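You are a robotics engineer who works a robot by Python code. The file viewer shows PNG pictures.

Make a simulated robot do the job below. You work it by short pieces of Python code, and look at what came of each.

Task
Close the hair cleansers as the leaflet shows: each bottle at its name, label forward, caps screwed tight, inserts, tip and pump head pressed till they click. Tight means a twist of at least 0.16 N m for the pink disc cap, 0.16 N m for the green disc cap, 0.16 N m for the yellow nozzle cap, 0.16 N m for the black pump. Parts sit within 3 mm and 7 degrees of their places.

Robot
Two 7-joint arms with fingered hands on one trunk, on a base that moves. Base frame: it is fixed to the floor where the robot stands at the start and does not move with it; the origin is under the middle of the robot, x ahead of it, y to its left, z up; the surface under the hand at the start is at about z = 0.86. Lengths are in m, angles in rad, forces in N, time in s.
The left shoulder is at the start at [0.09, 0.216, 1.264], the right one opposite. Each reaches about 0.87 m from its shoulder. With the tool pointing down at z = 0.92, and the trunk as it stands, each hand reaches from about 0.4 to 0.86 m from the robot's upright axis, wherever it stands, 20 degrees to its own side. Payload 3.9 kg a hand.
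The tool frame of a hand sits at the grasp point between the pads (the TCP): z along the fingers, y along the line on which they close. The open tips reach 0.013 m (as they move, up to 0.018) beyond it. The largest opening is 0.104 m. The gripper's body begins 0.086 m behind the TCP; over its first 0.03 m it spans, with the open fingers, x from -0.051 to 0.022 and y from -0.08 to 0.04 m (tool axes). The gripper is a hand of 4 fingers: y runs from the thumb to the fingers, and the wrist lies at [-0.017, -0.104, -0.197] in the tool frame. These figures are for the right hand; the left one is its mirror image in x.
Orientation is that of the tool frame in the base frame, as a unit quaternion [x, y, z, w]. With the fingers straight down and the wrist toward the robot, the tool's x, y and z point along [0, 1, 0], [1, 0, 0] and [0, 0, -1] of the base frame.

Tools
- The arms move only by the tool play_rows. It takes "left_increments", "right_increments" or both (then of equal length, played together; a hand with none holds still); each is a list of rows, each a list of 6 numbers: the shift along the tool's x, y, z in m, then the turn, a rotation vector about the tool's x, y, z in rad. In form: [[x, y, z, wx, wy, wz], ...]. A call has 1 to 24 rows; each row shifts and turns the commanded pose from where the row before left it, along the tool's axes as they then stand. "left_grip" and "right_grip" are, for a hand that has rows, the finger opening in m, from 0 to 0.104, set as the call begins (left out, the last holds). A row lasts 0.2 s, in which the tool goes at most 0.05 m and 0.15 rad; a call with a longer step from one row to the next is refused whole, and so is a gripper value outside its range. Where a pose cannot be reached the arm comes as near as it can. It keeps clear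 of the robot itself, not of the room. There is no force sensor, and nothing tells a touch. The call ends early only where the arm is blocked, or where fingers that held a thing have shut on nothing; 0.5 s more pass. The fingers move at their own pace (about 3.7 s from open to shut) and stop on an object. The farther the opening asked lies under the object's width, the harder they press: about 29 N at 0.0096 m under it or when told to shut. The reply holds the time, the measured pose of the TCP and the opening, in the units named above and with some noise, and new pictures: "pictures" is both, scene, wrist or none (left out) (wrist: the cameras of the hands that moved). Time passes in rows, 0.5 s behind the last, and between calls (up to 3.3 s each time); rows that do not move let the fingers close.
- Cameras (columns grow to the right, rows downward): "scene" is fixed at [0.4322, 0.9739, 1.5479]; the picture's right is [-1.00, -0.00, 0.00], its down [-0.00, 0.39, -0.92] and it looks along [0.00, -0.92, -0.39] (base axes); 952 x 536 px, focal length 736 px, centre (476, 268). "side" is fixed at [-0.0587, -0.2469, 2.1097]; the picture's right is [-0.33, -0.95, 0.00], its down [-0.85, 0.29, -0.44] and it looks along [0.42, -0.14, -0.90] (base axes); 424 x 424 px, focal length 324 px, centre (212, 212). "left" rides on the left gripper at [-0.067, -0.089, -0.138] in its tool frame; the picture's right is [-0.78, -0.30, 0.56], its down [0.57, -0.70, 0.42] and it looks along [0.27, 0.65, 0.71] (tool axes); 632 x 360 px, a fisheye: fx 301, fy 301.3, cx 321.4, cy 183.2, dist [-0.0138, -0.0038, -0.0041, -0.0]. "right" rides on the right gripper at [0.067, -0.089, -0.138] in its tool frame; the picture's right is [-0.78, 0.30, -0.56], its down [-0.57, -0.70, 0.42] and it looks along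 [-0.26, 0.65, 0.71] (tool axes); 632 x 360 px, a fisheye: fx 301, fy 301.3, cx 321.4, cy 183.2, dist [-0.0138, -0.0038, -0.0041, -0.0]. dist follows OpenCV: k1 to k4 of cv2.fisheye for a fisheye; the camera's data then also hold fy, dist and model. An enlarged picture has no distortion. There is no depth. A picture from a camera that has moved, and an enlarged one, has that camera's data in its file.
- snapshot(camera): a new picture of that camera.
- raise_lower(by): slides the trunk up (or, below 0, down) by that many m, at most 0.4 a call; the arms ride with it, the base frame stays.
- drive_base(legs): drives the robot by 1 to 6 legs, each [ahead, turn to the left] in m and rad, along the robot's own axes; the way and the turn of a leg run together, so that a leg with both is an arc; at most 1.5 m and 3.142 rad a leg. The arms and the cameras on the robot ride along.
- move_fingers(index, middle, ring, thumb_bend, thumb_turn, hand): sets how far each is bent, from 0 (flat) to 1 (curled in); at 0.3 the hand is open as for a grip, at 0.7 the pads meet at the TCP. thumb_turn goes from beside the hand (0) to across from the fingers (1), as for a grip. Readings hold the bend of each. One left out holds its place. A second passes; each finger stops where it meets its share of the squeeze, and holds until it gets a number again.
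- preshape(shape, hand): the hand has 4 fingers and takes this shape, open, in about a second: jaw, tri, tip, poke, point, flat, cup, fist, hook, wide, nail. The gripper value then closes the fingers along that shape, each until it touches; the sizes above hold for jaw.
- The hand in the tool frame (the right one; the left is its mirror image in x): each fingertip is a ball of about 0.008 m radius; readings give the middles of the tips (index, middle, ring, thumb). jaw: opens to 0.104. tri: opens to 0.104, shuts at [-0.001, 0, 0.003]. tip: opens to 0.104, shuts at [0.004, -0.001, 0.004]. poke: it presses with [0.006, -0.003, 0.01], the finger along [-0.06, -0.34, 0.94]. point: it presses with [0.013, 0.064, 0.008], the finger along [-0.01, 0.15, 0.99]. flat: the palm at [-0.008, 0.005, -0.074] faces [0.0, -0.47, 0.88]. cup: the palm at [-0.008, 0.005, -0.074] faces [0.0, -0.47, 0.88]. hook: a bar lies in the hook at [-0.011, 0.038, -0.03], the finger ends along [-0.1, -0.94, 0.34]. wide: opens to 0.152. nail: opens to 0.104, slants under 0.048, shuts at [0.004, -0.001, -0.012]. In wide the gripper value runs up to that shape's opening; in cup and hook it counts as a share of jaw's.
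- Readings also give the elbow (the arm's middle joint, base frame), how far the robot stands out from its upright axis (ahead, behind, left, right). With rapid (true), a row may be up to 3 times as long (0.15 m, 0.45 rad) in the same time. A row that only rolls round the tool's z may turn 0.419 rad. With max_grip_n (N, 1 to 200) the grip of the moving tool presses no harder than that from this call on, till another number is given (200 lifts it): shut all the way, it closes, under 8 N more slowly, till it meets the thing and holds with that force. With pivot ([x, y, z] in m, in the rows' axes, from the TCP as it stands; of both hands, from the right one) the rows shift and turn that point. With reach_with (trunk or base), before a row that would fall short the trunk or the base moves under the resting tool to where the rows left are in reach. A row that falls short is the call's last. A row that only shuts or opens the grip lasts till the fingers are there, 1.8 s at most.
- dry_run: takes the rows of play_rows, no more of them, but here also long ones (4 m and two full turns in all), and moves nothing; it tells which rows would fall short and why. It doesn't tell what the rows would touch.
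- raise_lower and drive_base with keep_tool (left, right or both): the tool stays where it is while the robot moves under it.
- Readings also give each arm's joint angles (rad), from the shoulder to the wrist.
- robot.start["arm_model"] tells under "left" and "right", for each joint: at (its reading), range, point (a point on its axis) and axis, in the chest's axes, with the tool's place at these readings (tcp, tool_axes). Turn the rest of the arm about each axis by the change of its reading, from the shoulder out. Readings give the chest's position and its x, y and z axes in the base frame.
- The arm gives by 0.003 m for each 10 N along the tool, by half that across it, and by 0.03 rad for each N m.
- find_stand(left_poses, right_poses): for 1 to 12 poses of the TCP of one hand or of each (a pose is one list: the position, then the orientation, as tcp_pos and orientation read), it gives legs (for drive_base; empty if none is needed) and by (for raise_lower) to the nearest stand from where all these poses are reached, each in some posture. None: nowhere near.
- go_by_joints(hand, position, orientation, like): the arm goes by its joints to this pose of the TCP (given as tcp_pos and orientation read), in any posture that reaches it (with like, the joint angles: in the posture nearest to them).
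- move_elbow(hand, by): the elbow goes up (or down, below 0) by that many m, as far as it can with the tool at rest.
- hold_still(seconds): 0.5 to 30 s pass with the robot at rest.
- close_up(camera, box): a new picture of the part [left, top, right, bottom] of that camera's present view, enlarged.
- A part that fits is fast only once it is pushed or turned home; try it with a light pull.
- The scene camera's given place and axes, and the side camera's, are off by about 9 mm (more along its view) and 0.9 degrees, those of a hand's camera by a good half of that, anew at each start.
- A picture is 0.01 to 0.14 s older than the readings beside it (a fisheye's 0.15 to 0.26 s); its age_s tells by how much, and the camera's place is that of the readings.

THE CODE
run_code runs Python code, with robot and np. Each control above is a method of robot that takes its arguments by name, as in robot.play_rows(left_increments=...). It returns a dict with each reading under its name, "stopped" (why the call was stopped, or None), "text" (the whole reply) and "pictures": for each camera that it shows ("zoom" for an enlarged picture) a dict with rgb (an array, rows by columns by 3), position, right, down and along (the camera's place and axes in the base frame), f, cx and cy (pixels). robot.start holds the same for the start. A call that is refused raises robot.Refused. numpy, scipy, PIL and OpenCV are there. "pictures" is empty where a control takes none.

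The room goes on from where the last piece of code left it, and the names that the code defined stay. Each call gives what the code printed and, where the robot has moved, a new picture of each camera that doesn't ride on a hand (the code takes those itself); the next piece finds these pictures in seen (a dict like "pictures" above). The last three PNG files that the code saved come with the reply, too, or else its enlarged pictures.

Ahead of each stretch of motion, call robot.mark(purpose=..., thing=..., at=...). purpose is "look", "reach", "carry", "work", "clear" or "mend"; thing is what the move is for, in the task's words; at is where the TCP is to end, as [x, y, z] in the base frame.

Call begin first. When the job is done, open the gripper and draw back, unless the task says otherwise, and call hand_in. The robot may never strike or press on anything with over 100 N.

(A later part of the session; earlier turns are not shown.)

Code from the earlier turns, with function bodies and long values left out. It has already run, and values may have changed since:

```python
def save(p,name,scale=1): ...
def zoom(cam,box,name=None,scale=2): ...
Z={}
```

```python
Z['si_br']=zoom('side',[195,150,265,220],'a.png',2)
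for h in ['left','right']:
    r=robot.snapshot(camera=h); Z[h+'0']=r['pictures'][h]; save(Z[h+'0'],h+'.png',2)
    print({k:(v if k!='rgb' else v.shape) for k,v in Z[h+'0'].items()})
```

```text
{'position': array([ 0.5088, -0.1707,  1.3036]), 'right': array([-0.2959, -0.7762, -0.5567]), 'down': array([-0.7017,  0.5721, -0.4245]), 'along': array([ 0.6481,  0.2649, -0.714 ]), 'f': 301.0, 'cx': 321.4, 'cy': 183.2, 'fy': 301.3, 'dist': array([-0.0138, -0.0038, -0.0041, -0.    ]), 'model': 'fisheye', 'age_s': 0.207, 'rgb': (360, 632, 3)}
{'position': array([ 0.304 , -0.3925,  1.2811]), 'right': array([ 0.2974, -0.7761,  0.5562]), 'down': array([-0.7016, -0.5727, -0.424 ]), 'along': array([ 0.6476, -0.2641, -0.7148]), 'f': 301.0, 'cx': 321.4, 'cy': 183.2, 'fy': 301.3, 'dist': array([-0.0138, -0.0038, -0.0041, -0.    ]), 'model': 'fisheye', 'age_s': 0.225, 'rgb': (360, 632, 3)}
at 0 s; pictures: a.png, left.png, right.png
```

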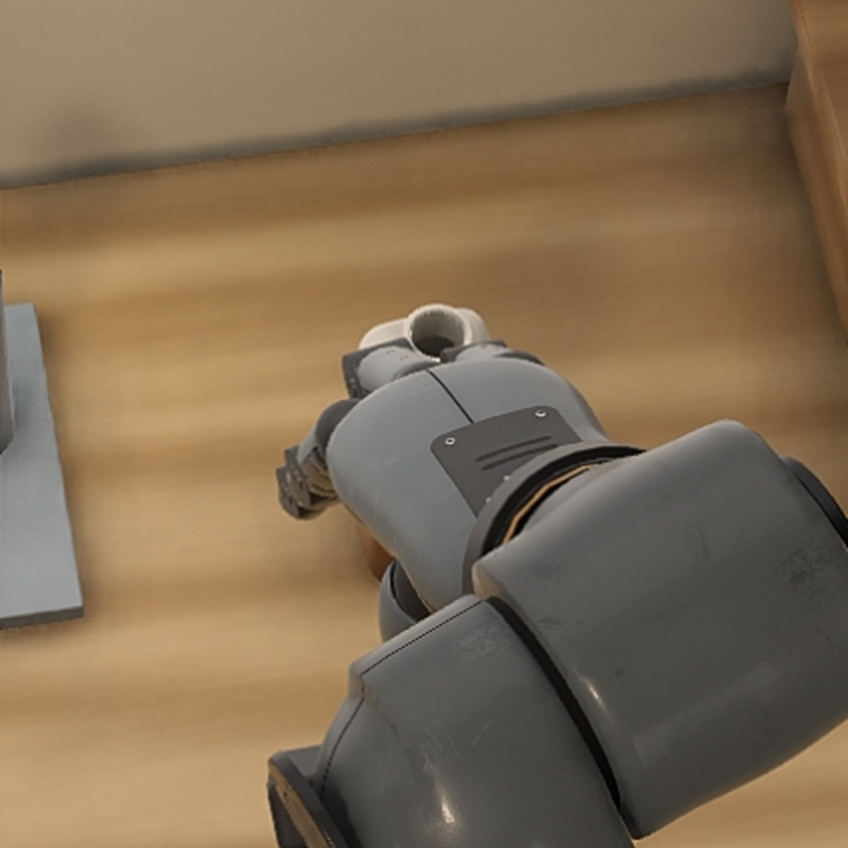

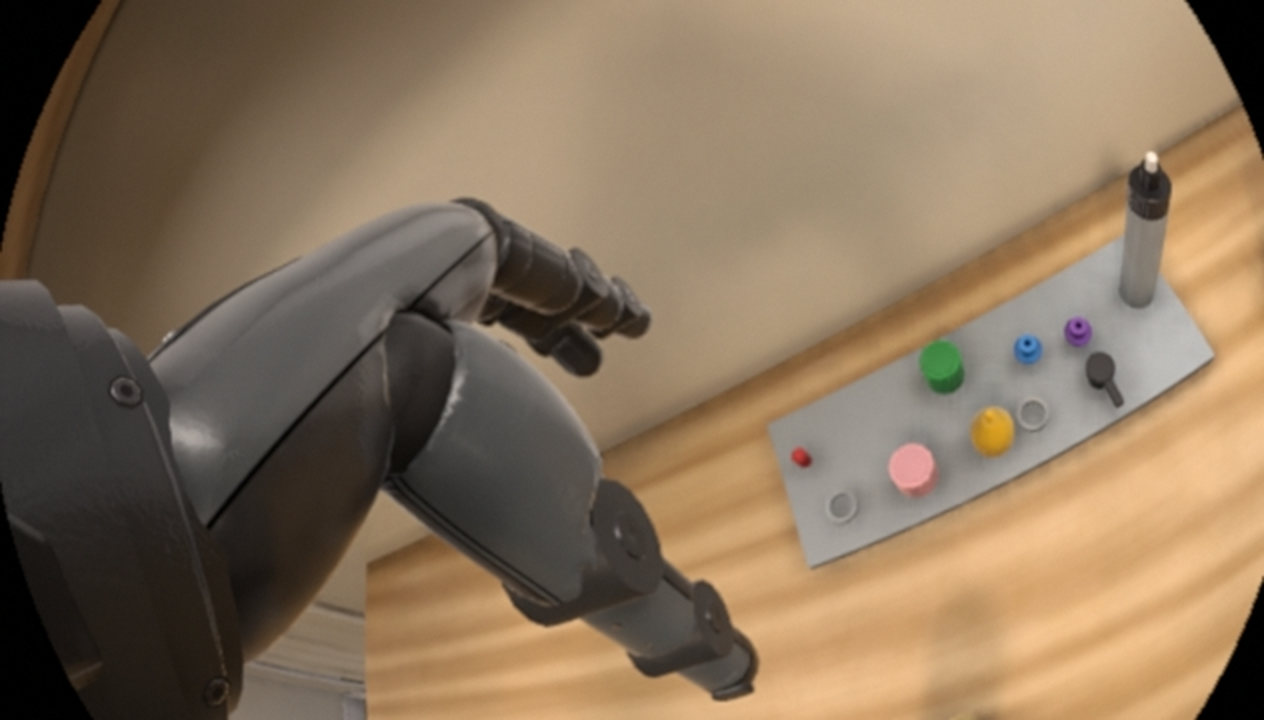

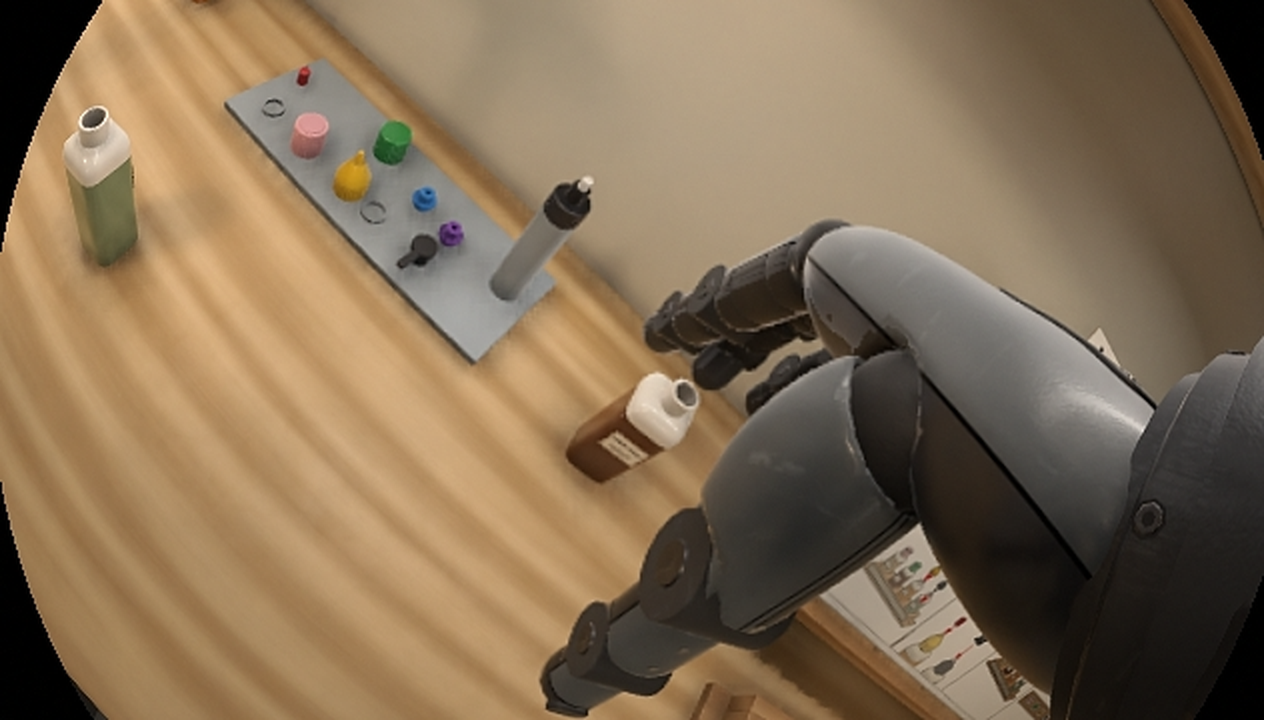

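```python
Z['l_tray']=zoom('left',[375,140,615,290],'a.png',2);Z['r_tray']=zoom('right',[100,20,310,190],'b.png',2);Z['r_br']=zoom('right',[260,170,380,250],'c.png',2)
for k in ['l_tray','r_tray','r_br']: print({a:(v if a!='rgb' else v.shape) for a,v in Z[k].items()})
Z['si_rack']=zoom('side',[276,180,376,240]);Z['si_tray']=zoom('side',[112,160,208,220])
```

```text
{'position': array([ 0.5088, -0.1707,  1.3036]), 'right': array([-0.2959, -0.7762, -0.5567]), 'down': array([-0.7017,  0.5721, -0.4245]), 'along': array([ 0.6481,  0.2649, -0.714 ]), 'f': 415.5, 'cx': -75.4, 'cy': 235.2, 'age_s': 0.207, 'rgb': (632, 632, 3)}
{'position': array([ 0.304 , -0.3925,  1.2811]), 'right': array([ 0.2974, -0.7761,  0.5562]), 'down': array([-0.7016, -0.5727, -0.424 ]), 'along': array([ 0.6476, -0.2641, -0.7148]), 'f': 607.1, 'cx': 654.9, 'cy': 548.4, 'age_s': 0.225, 'rgb': (632, 632, 3)}
{'position': array([ 0.304 , -0.3925,  1.2811]), 'right': array([ 0.2974, -0.7761,  0.5562]), 'down': array([-0.7016, -0.5727, -0.424 ]), 'along': array([ 0.6476, -0.2641, -0.7148]), 'f': 1536.0, 'cx': 323.7, 'cy': 174.5, 'age_s': 0.225, 'rgb': (632, 632, 3)}
at 0 s; pictures: a.png, b.png, c.png
```

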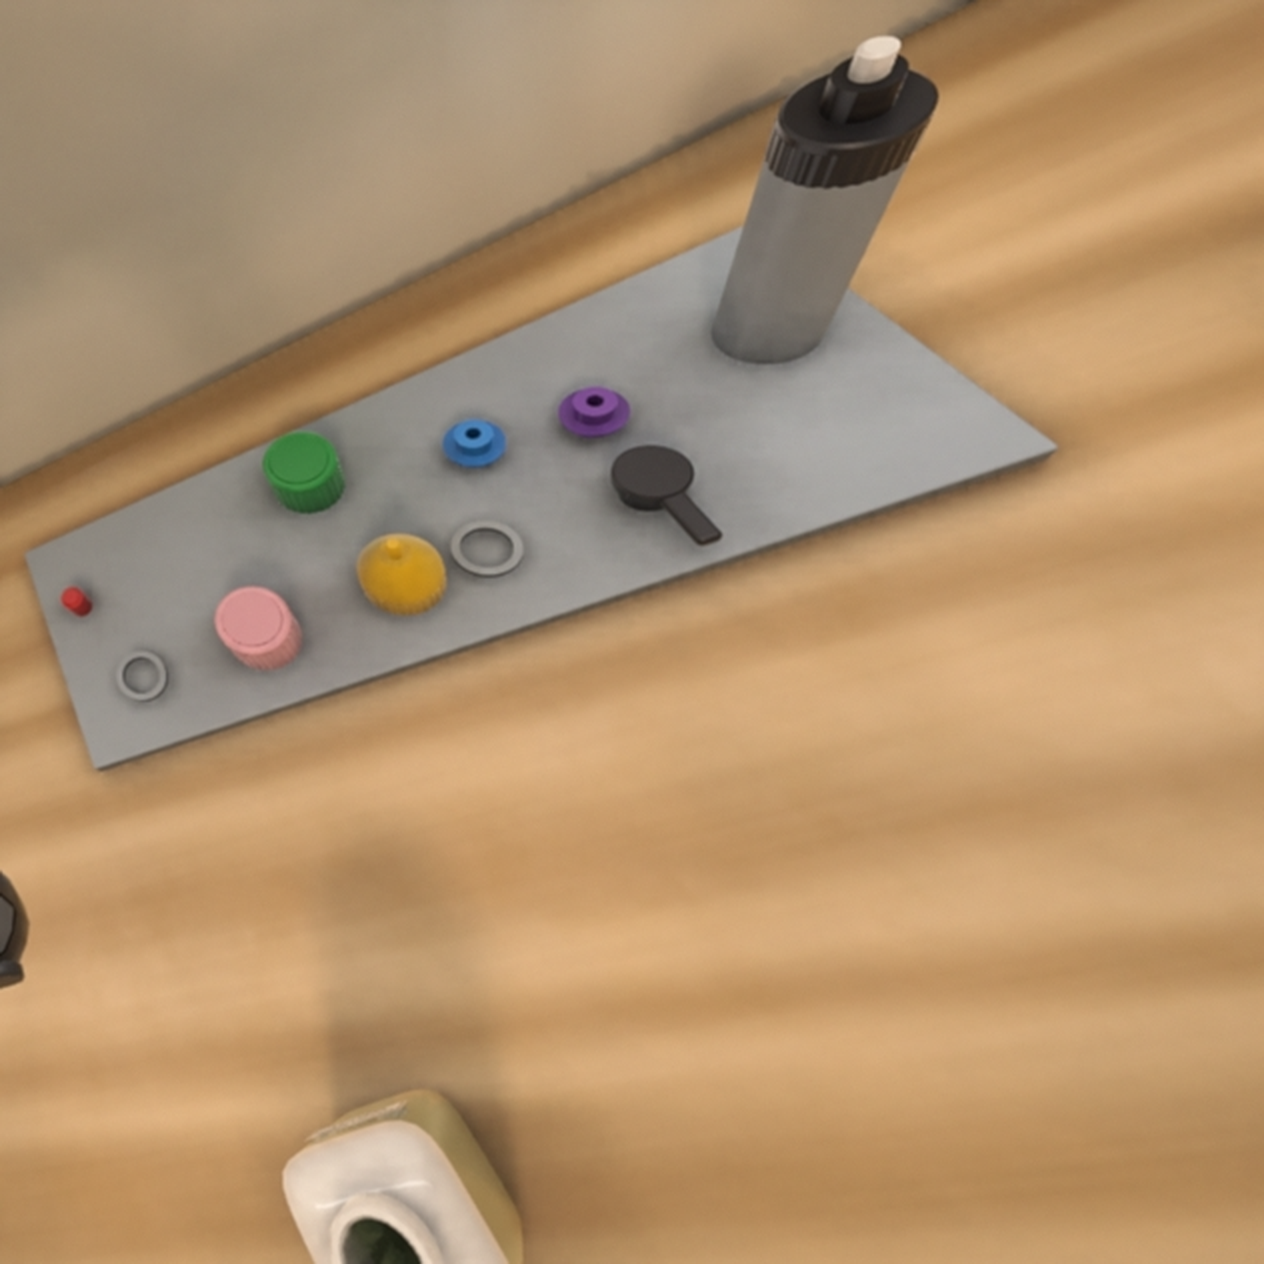

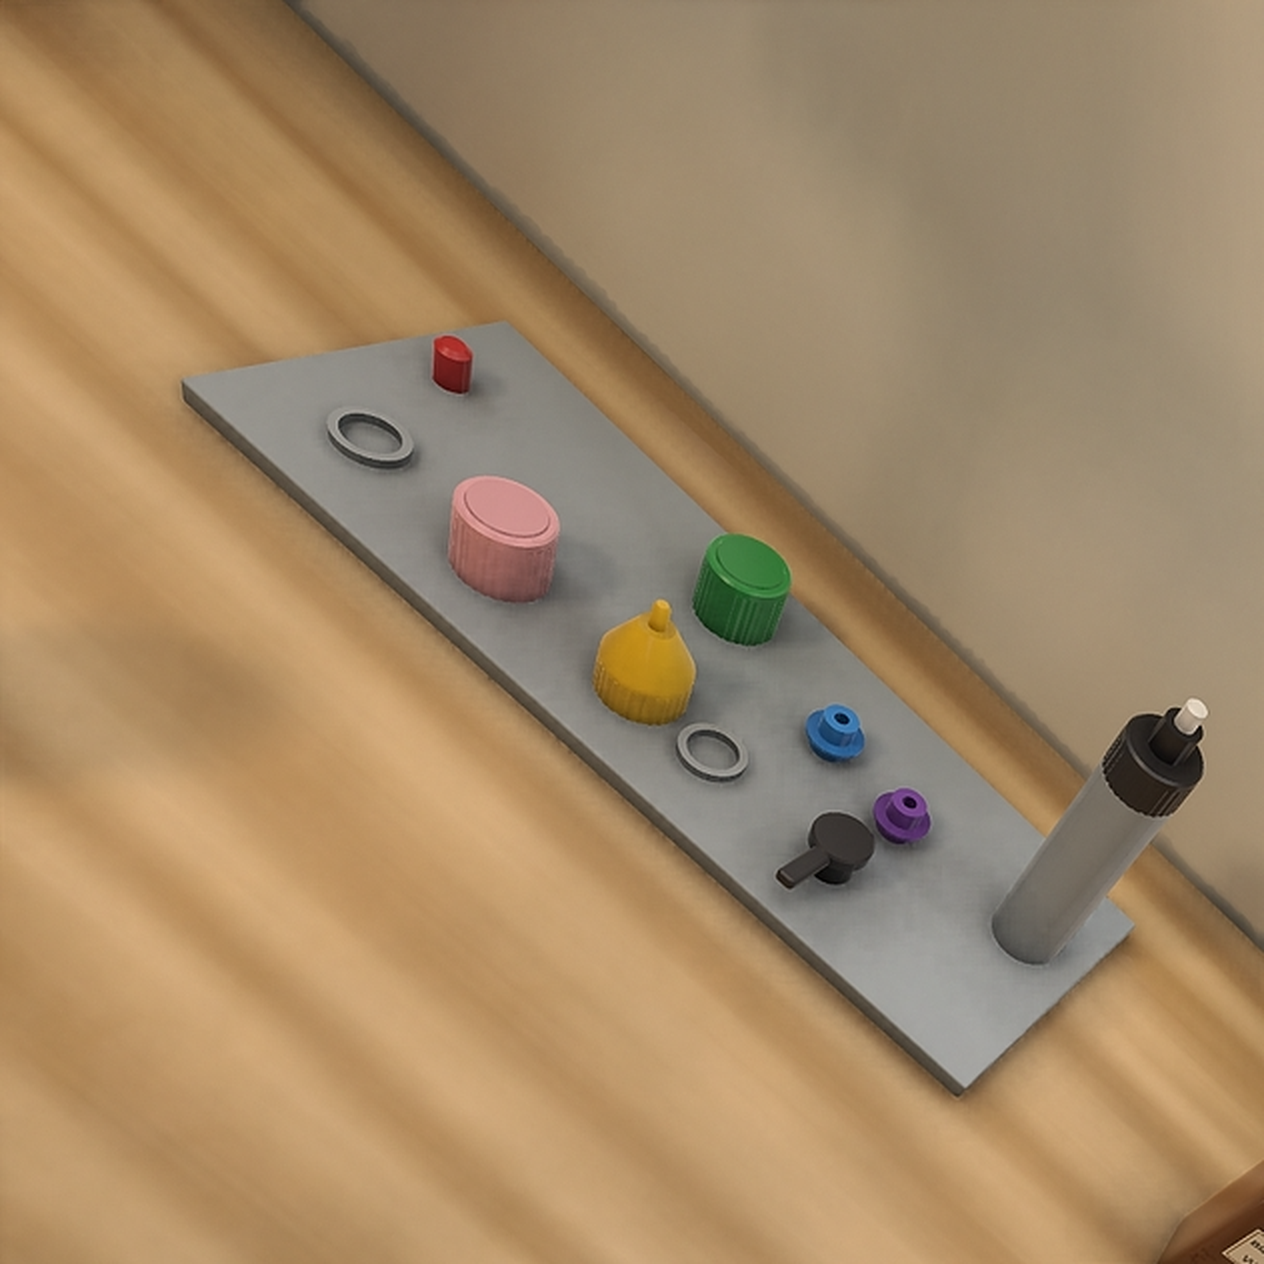

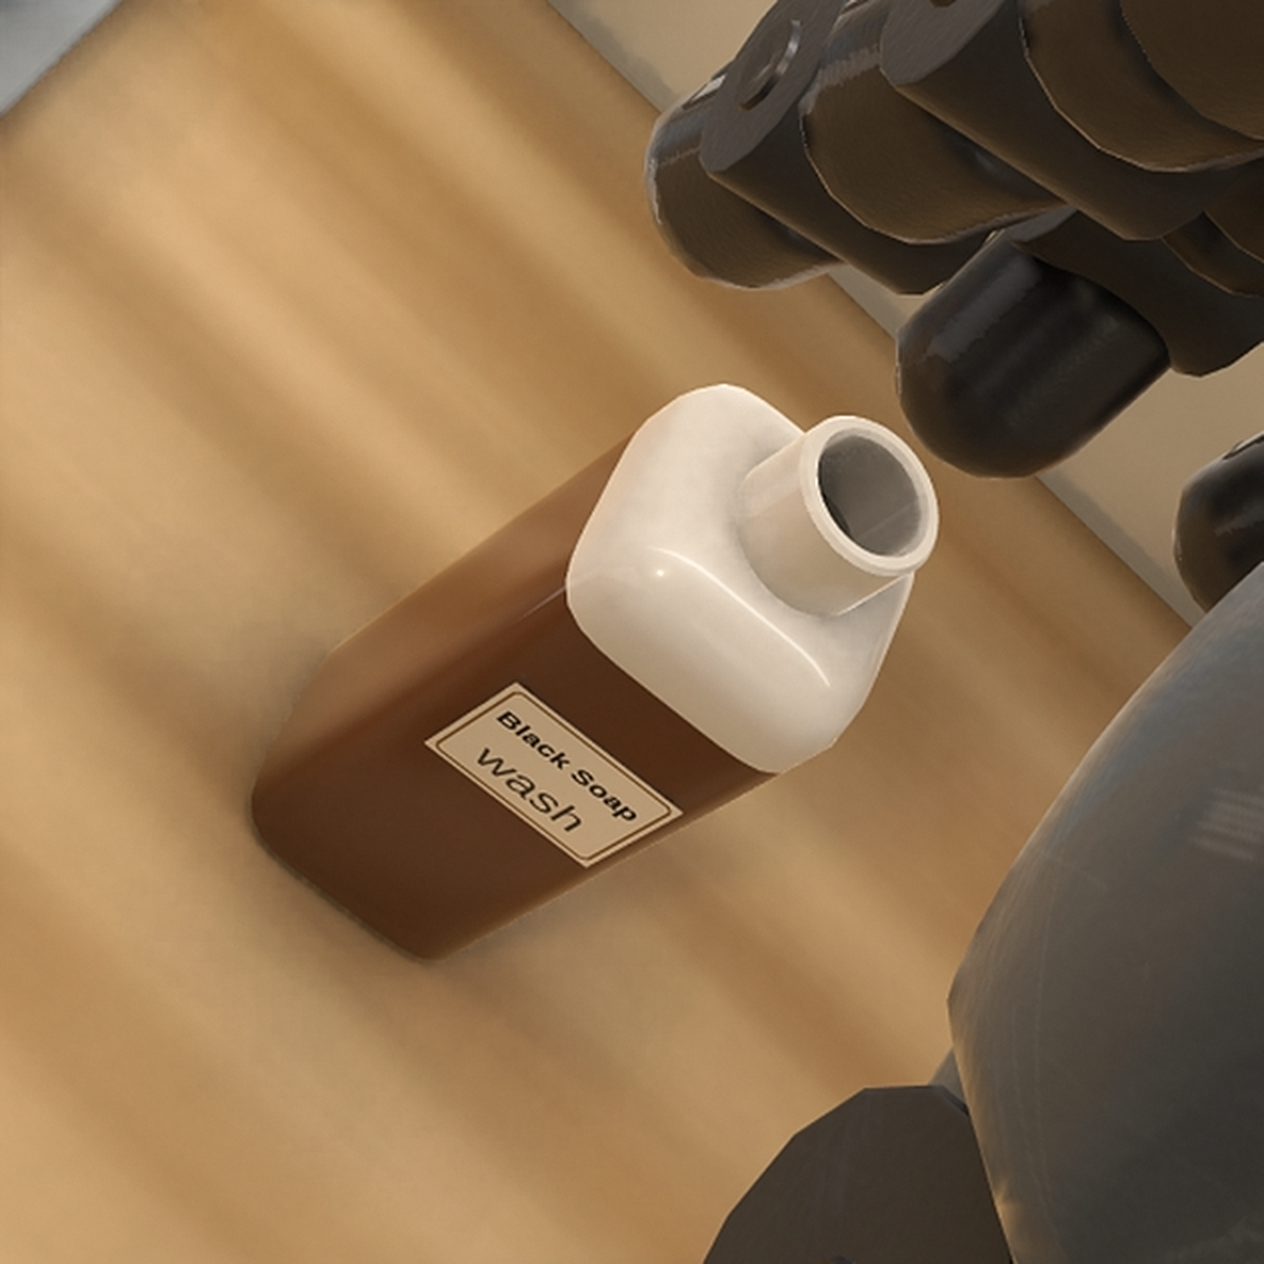

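```python
Z['sc_lh']=zoom('scene',[310,130,470,250],'a.png',1.5);Z['si_lh']=zoom('side',[70,145,140,215],'b.png',2.4);Z['r_gr']=zoom('right',[15,40,95,140],'c.png',1.5)
```

```text
at 0 s; pictures: a.png, b.png, c.png
```

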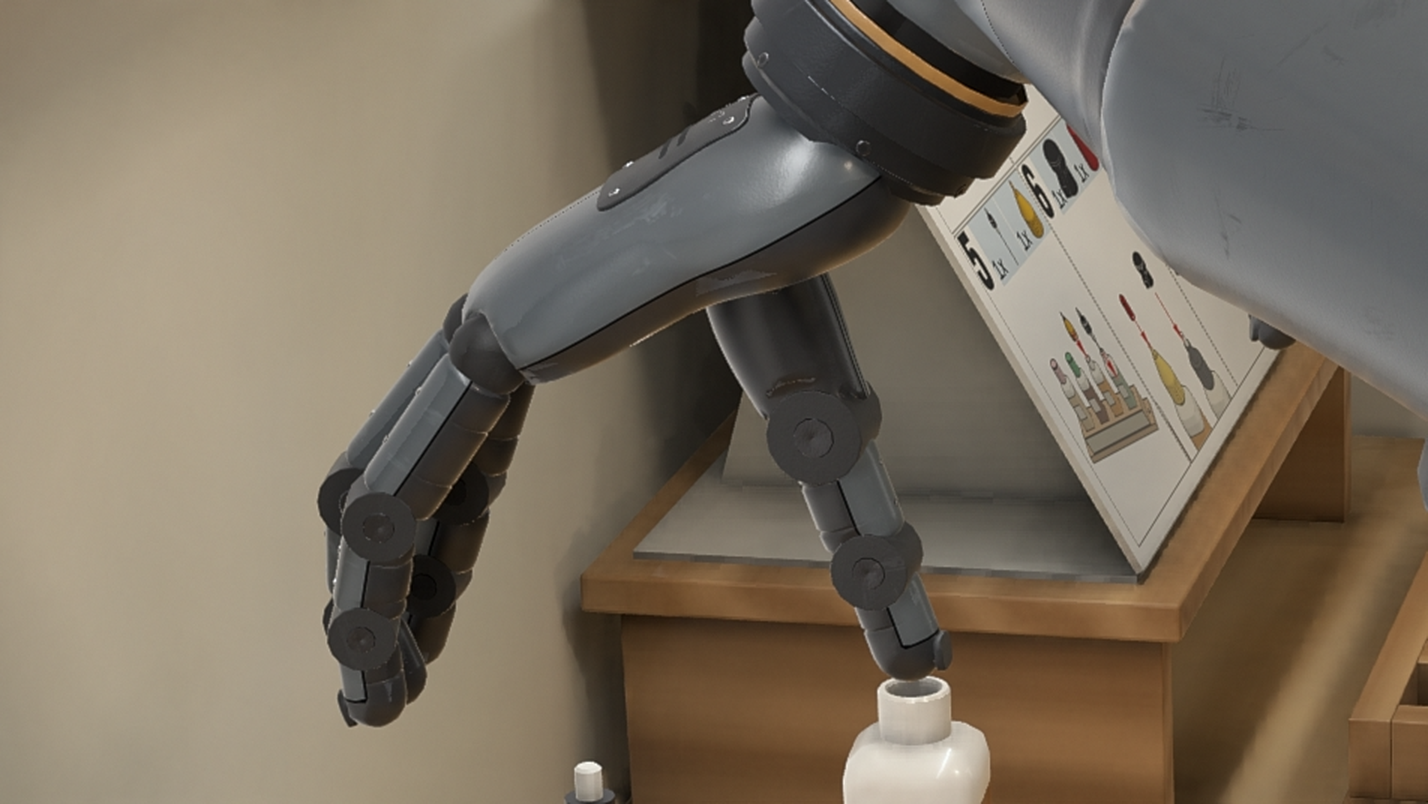

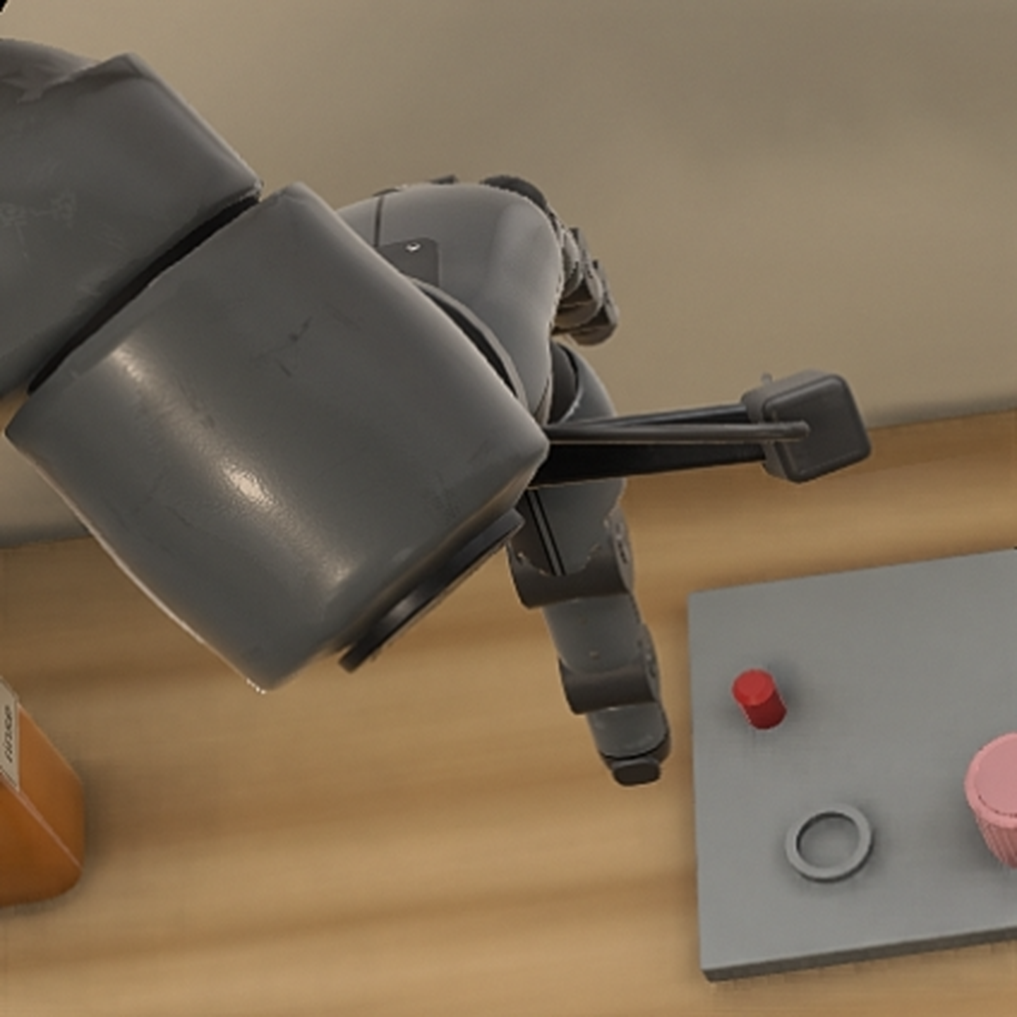

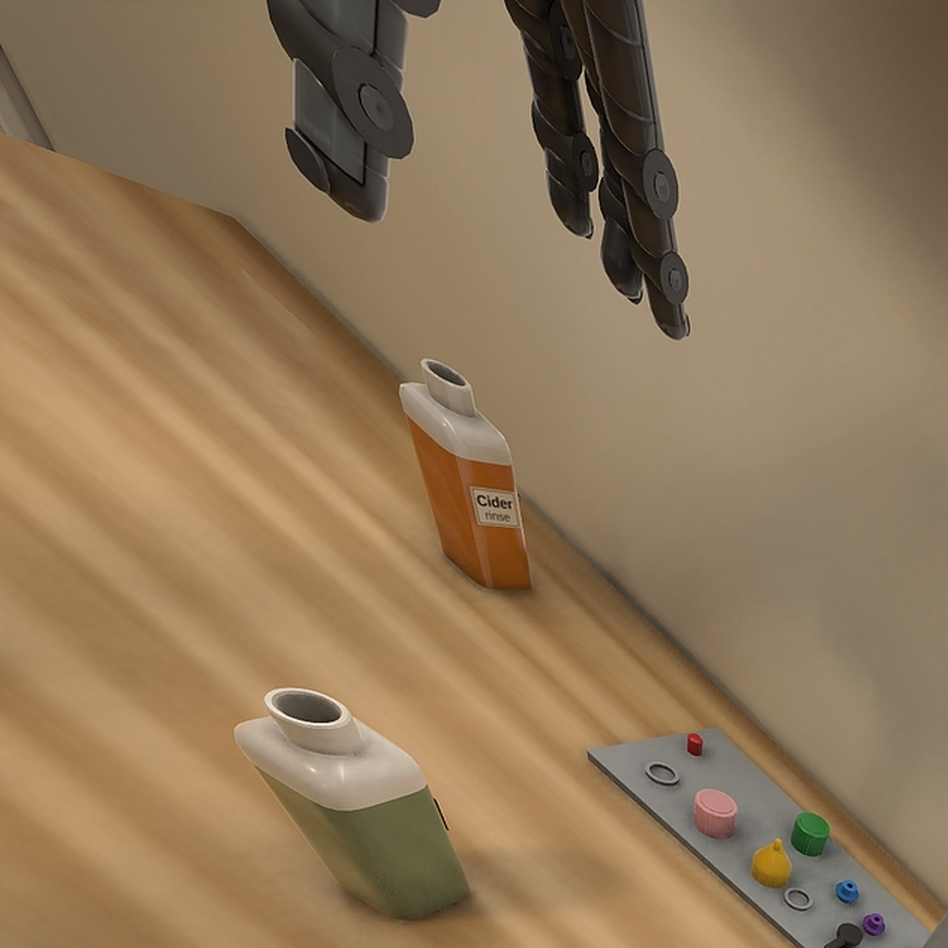

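```python
import cv2
from scipy.spatial.transform import Rotation as Rot
from scipy.optimize import least_squares
np.set_printoptions(precision=4,suppress=True,linewidth=160)
CAMS=['scene','side','left','right']
def camof(k):
    return {'sc':'scene','si':'side','l':'left','r':'right'}[k.split('_')[0]]
CAL={c:np.zeros(6) for c in CAMS}
def campose(z,cam,cal=None):
    cal=(CAL if cal is None else cal)[cam]
    R=np.stack([z['right'],z['down'],z['along']],1)
    u,s,vt=np.linalg.svd(R);R=u@vt
    return np.array(z['position'])+R@cal[:3], R@Rot.from_rotvec(cal[3:]).as_matrix()
def proj(k,P,cal=None):
    z=Z[k];c,R=campose(z,camof(k),cal)
    q=(np.atleast_2d(P)-c)@R
    if z.get('model')=='fisheye':
        r=np.hypot(q[:,0],q[:,1]);th=np.arctan2(r,q[:,2]);d=z['dist']
        td=th*(1+d[0]*th**2+d[1]*th**4+d[2]*th**6+d[3]*th**8)
        o=np.stack([z['f']*td*q[:,0]/r+z['cx'],z['fy']*td*q[:,1]/r+z['cy']],1)
    else: o=np.stack([z['f']*q[:,0]/q[:,2]+z['cx'],z['f']*q[:,1]/q[:,2]+z['cy']],1)
    return o[0] if np.ndim(P)==1 else o
def ray(k,uv,s=1):
    z=Z[k];c,R=campose(z,camof(k));u,v=uv[0]/s,uv[1]/s
    if z.get('model')=='fisheye':
        x=(u-z['cx'])/z['f'];y=(v-z['cy'])/z['fy'];td=np.hypot(x,y);th=td;d=z['dist']
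        for _ in range(20): th=td/(1+d[0]*th**2+d[1]*th**4+d[2]*th**6)
        q=np.array([np.sin(th)*x/td,np.sin(th)*y/td,np.cos(th)])
    else: q=np.array([(u-z['cx'])/z['f'],(v-z['cy'])/z['f'],1])
    d=R@q;return c,d/np.linalg.norm(d)
def onz(k,uv,s,zz):
    c,d=ray(k,uv,s);return c+d*(zz-c[2])/d[2]
def tri(*obs):
    A=np.zeros((3,3));b=np.zeros(3);rs=[ray(*o) for o in obs]
    for c,d in rs:
        M=np.eye(3)-np.outer(d,d);A+=M;b+=M@c
    P=np.linalg.solve(A,b)
    return P,np.array([np.linalg.norm(np.cross(P-c,d)) for c,d in rs])
OBS=[]
def add(k,s,w=1,**pts):
    for n,uv in pts.items(): OBS.append((k,n,np.array(uv)/s,w))
add('sc_tray',1.5,tFL=(735,739),tBL=(228,688),tFR=(1104,87),tBR=(696,59),blue=(702,223.5),purple=(775.5,157),ytip=(791,235),pink=(727,410),green=(557,296),red=(431,596),ring1=(647,620),head=(897,167))
add('sc_pump',1.5,stem=(385.5,164),mBr=(797,65),tBR=(270,663),tFR=(762,699),purple=(365,782))
add('sc_or',1.3,mOr=(580,76));add('sc_tan',1.3,mTan=(647,76));add('sc_gr',1.3,mGr=(594.5,78))
add('si_tray',2.4,tBL=(57,465),tFL=(67,740),tFR=(951,616),tBR=(908,351),blue=(585,471),purple=(690.5,473),ytip=(451,552),pink=(299,597),green=(415,441),red=(104,533),ring1=(159,646),ring2=(553,592),head=(695,551),stem=(832,258),mGr=(182,984))
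add('si_or',2,mOr=(334,312));add('si_tan',2,mTan=(342,369));add('si_gr',2,mGr=(389,350));add('si_br',2,mBr=(437,332))
add('l_tray',2,tBL=(26,553),tFL=(97,767),tFR=(1057,447),blue=(473,434),purple=(595,401),ytip=(393,544),pink=(251,617),green=(300,461),red=(73,598),ring1=(141,675),ring2=(487,548),head=(652,473),stem=(878,47))
add('r_tray',2,tFL=(182,381),tBL=(505,321),tFR=(962,1088),tBR=(1134,925),blue=(843,718),purple=(909,802),ytip=(662,605),pink=(506,507),green=(750,561),red=(453,345),ring1=(370,434),ring2=(712,750),head=(842,838),stem=(1197,708))
add('r_br',2,mBr=(871,494));add('r_gr',1.5,mGr=(307,708),mOr=(446,374))
add('sc_rack',1.5,screw=(711,545),kFL=(857,437),kBL=(579,422),p1FL=(808,412),p1BL=(645,404),p1FR=(829,357),p1BR=(669,349),p2FL=(844,318),p2BL=(686,310),p2BR=(708,259),bFL=(853,575),bBL=(558,559))
add('si_rack',2.4,screw=(97,563),kFL=(168,615),kBL=(118,442),p1FL=(199,573),p1BL=(170,469),p1FR=(315,556),p1BR=(284,452),p2FL=(392,544),p2BL=(359,442),p2BR=(470,425),bFL=(92,662),bBL=(44,481))
S0=robot.start
def TR(r,h): return np.array(r[h+'_tcp_pos']),Rot.from_quat(r[h+'_orientation']).as_matrix()
p,R=TR(S0,'left');ft=np.array(S0['left_fingertips'])@R.T+p
FIX={'lthumb0':ft[3],'lring0':ft[2]}
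add('sc_lh',1.5,w=.25,lthumb0=(903,648),lring0=(376,697))
add('si_lh',2.4,w=.3,lthumb0=(634,740))
LEVEL=[['tFL','tBL','tFR','tBR'],['mBr','mOr','mTan','mGr'],['kFL','kBL','p1FL','p1BL','p1FR','p1BR','p2FL','p2BL','p2BR'],['blue','purple'],['pink','green']]
PT={}
def BA(verbose=True):
    global CAL,PT
    names=sorted({o[1] for o in OBS}-set(FIX))
    x0=[CAL[c] for c in CAMS]
    for n in names:
        x0.append(PT[n] if n in PT else tri(*[(o[0],o[2],1) for o in OBS if o[1]==n])[0])
    x0=np.concatenate(x0)
    ks=sorted({o[0] for o in OBS});G={k:[o for o in OBS if o[0]==k] for k in ks}
    def un(x):
        return {c:x[6*i:6*i+6] for i,c in enumerate(CAMS)},{**FIX,**{n:x[24+3*i:27+3*i] for i,n in enumerate(names)}}
    def f(x):
        cal,P=un(x);res=[]
        for k in ks:
            g=G[k];res.append(((proj(k,np.array([P[o[1]] for o in g]),cal)-np.array([o[2] for o in g]))*np.array([o[3] for o in g])[:,None]/0.7).ravel())
        for c in CAMS:
            m=1 if c in('scene','side') else .55
            res.append(cal[c]/(m*np.array([.005,.005,.008,.009,.009,.009])))
        for L in LEVEL:
            zz=np.array([P[n][2] for n in L]);res.append((zz-zz.mean())/.0002)
        return np.concatenate(res)
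    s=least_squares(f,x0,loss='soft_l1',f_scale=2,x_scale=.001)
    CAL,PT=un(s.x)
    if verbose:
        for c in CAMS: print(c,CAL[c])
        for n in names: print(n,PT[n])
    for o in OBS:
        e=proj(o[0],PT[o[1]])-o[2]
        if np.linalg.norm(e)>1.3: print('res',o[0],o[1],e)
BA()
```

```text
scene [-0.0078 -0.0033 -0.0172 -0.0002 -0.0052  0.0051]
side [ 0.0014 -0.0005  0.0017 -0.0056 -0.0049 -0.003 ]
left [-0.0023  0.0031 -0.0007  0.0002 -0.0123  0.0006]
right [ 0.0031 -0.0026  0.0017 -0.0004  0.0055  0.0002]
bBL [ 0.4363 -0.7203  0.8724]
bFL [ 0.3543 -0.7048  0.8733]
blue [ 0.6809 -0.2907  0.8892]
green [ 0.7093 -0.2278  0.9004]
head [ 0.6297 -0.3227  0.8902]
kBL [ 0.4302 -0.7443  0.9041]
kFL [ 0.3526 -0.7309  0.9042]
mBr [ 0.5755 -0.5418  0.9923]
mGr [ 0.4641 -0.0989  0.9922]
mOr [0.754  0.1268 0.9923]
mTan [0.3814 0.129  0.9923]
p1BL [ 0.4114 -0.7589  0.9041]
p1BR [ 0.4037 -0.8058  0.904 ]
p1FL [ 0.3655 -0.7507  0.9042]
p1FR [ 0.3575 -0.7975  0.9041]
p2BL [ 0.3981 -0.8376  0.9041]
p2BR [ 0.3905 -0.8839  0.9041]
p2FL [ 0.3519 -0.8296  0.9042]
pink [ 0.6548 -0.1663  0.9004]
purple [ 0.6659 -0.3314  0.8893]
red [ 0.7181 -0.0978  0.8873]
ring1 [ 0.6673 -0.1065  0.8748]
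ring2 [ 0.6396 -0.2637  0.8746]
screw [ 0.3934 -0.7245  0.8747]
stem [ 0.6621 -0.3994  1.02  ]
tBL [ 0.7667 -0.0838  0.87  ]
tBR [ 0.7059 -0.4365  0.8699]
tFL [ 0.6397 -0.0621  0.8697]
tFR [ 0.579  -0.4146  0.87  ]
ytip [ 0.6458 -0.2299  0.9174]
res sc_tray tFL [-0.6957 -1.1561]
res sc_lh lthumb0 [3.0086 0.0796]
res sc_lh lring0 [-3.4525 -0.5971]
res si_lh lthumb0 [-1.17   -0.8596]
at 0 s; pictures: none, as the robot has not moved
```

```python
Z['si_0']=S0['pictures']['side'];Z['sc_0']=S0['pictures']['scene']
save(Z['si_0'],'a.png',3)
Z['si_base']=zoom('side',[0,204,220,424],'b.png',2.4)
Z['sc_shelf']=zoom('scene',[60,0,540,270],'c.png',1.5)
```

```text
at 0 s; pictures: a.png, b.png, c.png
```

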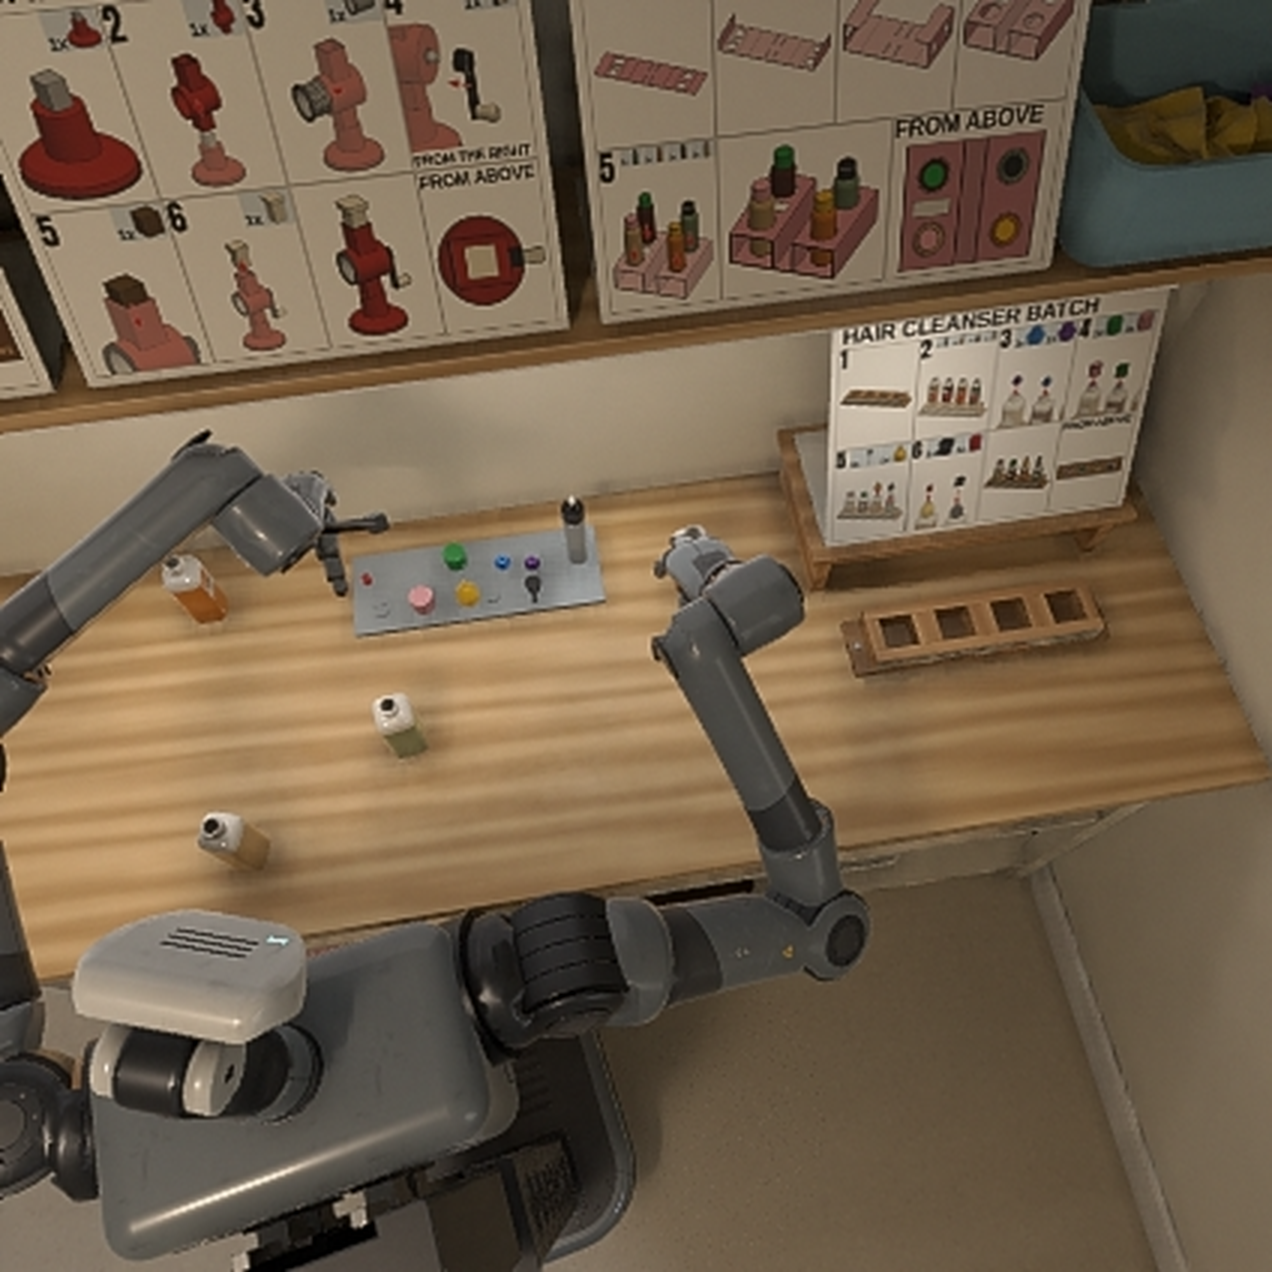

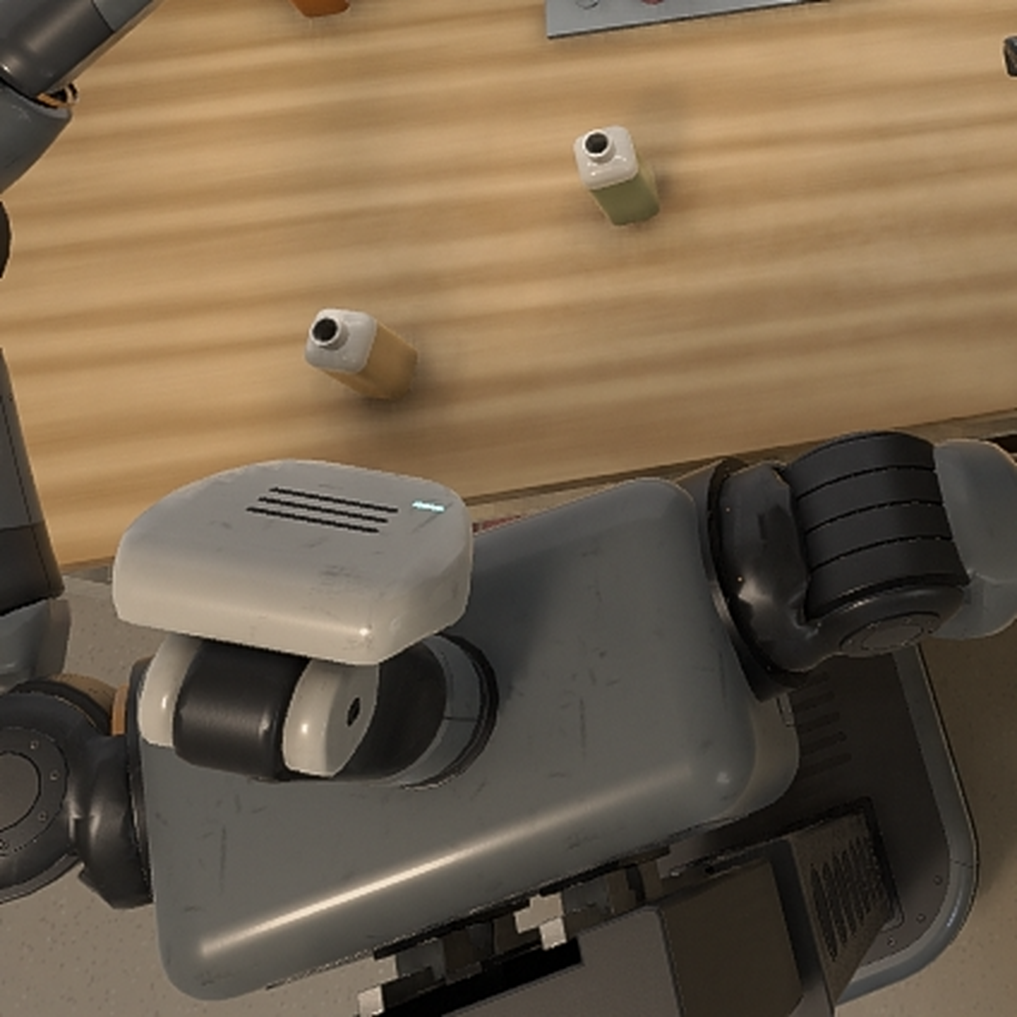

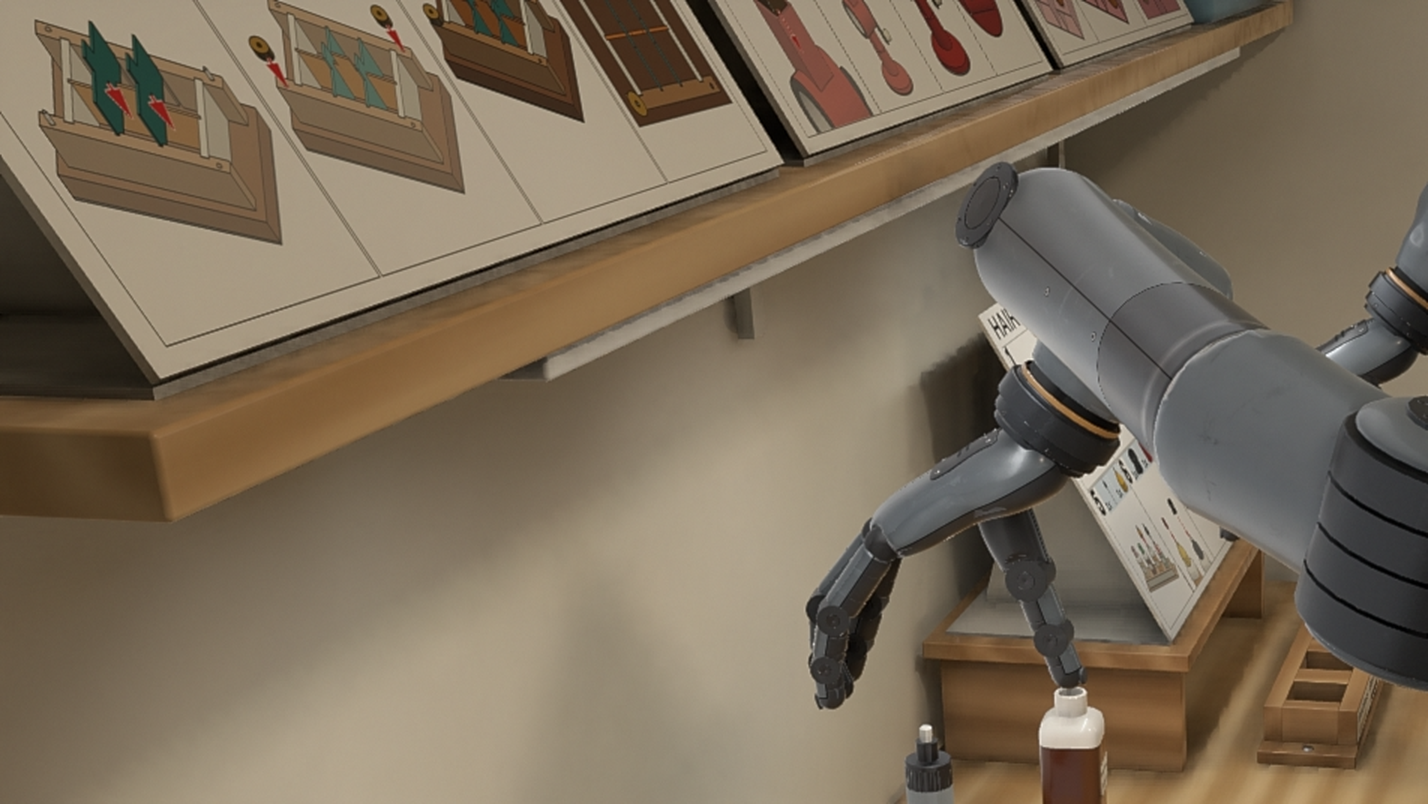

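```python
d=(PT['tFR']-PT['tFL'])+(PT['tBR']-PT['tBL']);TH=np.arctan2(d[0],-d[1]);print(np.degrees(TH))
EA=np.array([np.cos(TH),np.sin(TH),0]);EB=np.array([-np.sin(TH),np.cos(TH),0])
def ab(P): P=np.asarray(P);return np.stack([P@EA,P@EB,P[...,2]],-1)
def xyz(a,b,z): return a*EA+b*EB+np.array([0,0,z])
def zat(k,uv,s,P):
    c,d=ray(k,uv,s);t=((P[:2]-c[:2])@d[:2])/(d[:2]@d[:2]);return (c+t*d)
print('table z',zat('sc_tray',(735,768),1.5,PT['tFL']),zat('sc_rack',(853,610),1.5,PT['bFL']))
ZT=0.863
for n,uv in dict(wallcorner=(1140,482),frontcorner=(1270,775),front=(45,985),wall1=(640,490),wall2=(20,578)).items():
    P=onz('si_0',uv,3,ZT);print(n,P,ab(P))
for n,o in dict(leafBL=[('si_0',(832,546),3),('sc_shelf',(1172,641),1.5)],leafTL=[('si_0',(832,330),3),('sc_shelf',(979,315),1.5)],standFL=[('si_0',(810,563),3),('sc_shelf',(1186,656),1.5)],standBL=[('si_0',(778,430),3),('sc_shelf',(923,643),1.5)],card=[('si_0',(88,386),3),('sc_shelf',(806,158),1.5)],card2=[('si_0',(602,322),3),('sc_shelf',(1060,67),1.5)]).items():
    P,e=tri(*o);print(n,P,ab(P),e)
print('floor',ab(onz('si_0',(1030,880),3,0)),ab(onz('si_0',(1160,1270),3,0)))
print('base',onz('si_0',(634,1175),3,0.2),onz('si_0',(595,1035),3,0.2))
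for n in PT: print(n,ab(PT[n]))
for n,uv in dict(p1BL=(170,469),p1FR=(315,556),p2FR=(505,527),p3BL=(546,414),p3BR=(657,398),p3FL=(582,515),p3FR=(695,499),p4BL=(732,386),p4BR=(842,370),p4FL=(770,487),p4FR=(884,471),kFR=(937,497),kBR=(868,333)).items(): print(n,ab(onz('si_rack',uv,2.4,0.9041)))
```

```text
-9.77615956508273
table z [ 0.64  -0.062  0.861] [ 0.3543 -0.7048  0.8629]
wallcorner [ 0.5117 -1.2564  0.863 ] [ 0.7176 -1.1513  0.863 ]
frontcorner [ 0.0473 -1.169   0.863 ] [ 0.2451 -1.144   0.863 ]
front [0.3001 0.3911 0.863 ] [0.2294 0.4364 0.863 ]
wall1 [ 0.7468 -0.5249  0.863 ] [ 0.8251 -0.3905  0.863 ]
wall2 [0.8953 0.3855 0.863 ] [0.8168 0.532  0.863 ]
leafBL [ 0.506  -0.7179  0.9714] [ 0.6205 -0.6216  0.9714] [0.0001 0.0001]
leafTL [ 0.6499 -0.7299  1.2346] [ 0.7644 -0.6089  1.2346] [0.0026 0.0026]
standFL [ 0.4925 -0.6796  0.9712] [ 0.6007 -0.5861  0.9712] [0.001 0.001]
standBL [ 0.7119 -0.7242  0.9687] [ 0.8245 -0.5928  0.9687] [0.0002 0.0002]
card [0.6293 0.0223 1.4438] [0.6164 0.1288 1.4438] [0.0002 0.0002]
card2 [ 0.5554 -0.4226  1.4437] [ 0.6191 -0.3221  1.4437] [0.0012 0.0012]
floor [ 0.2858 -1.1512  0.    ] [-0.4293 -1.1521  0.    ]
base [-0.155  -0.2058  0.2   ] [ 0.079  -0.2103  0.2   ]
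lthumb0 [ 0.5473 -0.0101  1.1643]
lring0 [0.6596 0.0445 1.1658]
bBL [ 0.5522 -0.6357  0.8724]
bFL [ 0.4689 -0.6344  0.8733]
blue [ 0.7203 -0.1709  0.8892]
green [ 0.7377 -0.104   0.9004]
head [ 0.6753 -0.2111  0.8902]
kBL [ 0.5503 -0.6605  0.9041]
kFL [ 0.4715 -0.6604  0.9042]
mBr [ 0.6592 -0.4362  0.9923]
mGr [ 0.4741 -0.0186  0.9922]
mOr [0.7215 0.253  0.9923]
mTan [0.354  0.1919 0.9923]
p1BL [ 0.5343 -0.678   0.9041]
p1BR [ 0.5347 -0.7255  0.904 ]
p1FL [ 0.4876 -0.6777  0.9042]
p1FR [ 0.4878 -0.7252  0.9041]
p2BL [ 0.5345 -0.7578  0.9041]
p2BR [ 0.5349 -0.8047  0.9041]
p2FL [ 0.4877 -0.7578  0.9042]
pink [ 0.6735 -0.0527  0.9004]
purple [ 0.7125 -0.2136  0.8893]
red [0.7242 0.0256 0.8873]
ring1 [0.6757 0.0084 0.8748]
ring2 [ 0.6751 -0.1513  0.8746]
screw [ 0.5107 -0.6472  0.8747]
stem [ 0.7203 -0.2811  1.02  ]
tBL [0.7698 0.0476 0.87  ]
tBR [ 0.7697 -0.3103  0.8699]
tFL [0.6409 0.0475 0.8697]
tFR [ 0.6409 -0.3102  0.87  ]
ytip [ 0.6755 -0.1169  0.9174]
p1BL [ 0.5348 -0.6781  0.9041]
p1FR [ 0.4874 -0.7254  0.9041]
p2FR [ 0.4878 -0.805   0.9041]
p3BL [ 0.535  -0.8375  0.9041]
p3BR [ 0.5349 -0.885   0.9041]
p3FL [ 0.4881 -0.8374  0.9041]
p3FR [ 0.4878 -0.885   0.9041]
p4BL [ 0.5354 -0.9174  0.9041]
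p4BR [ 0.5354 -0.9649  0.9041]
p4FL [ 0.4882 -0.9169  0.9041]
p4FR [ 0.4878 -0.9653  0.9041]
kFR [ 0.4731 -0.9823  0.9041]
kBR [ 0.5505 -0.9817  0.9041]
at 0 s; pictures: none, as the robot has not moved
```

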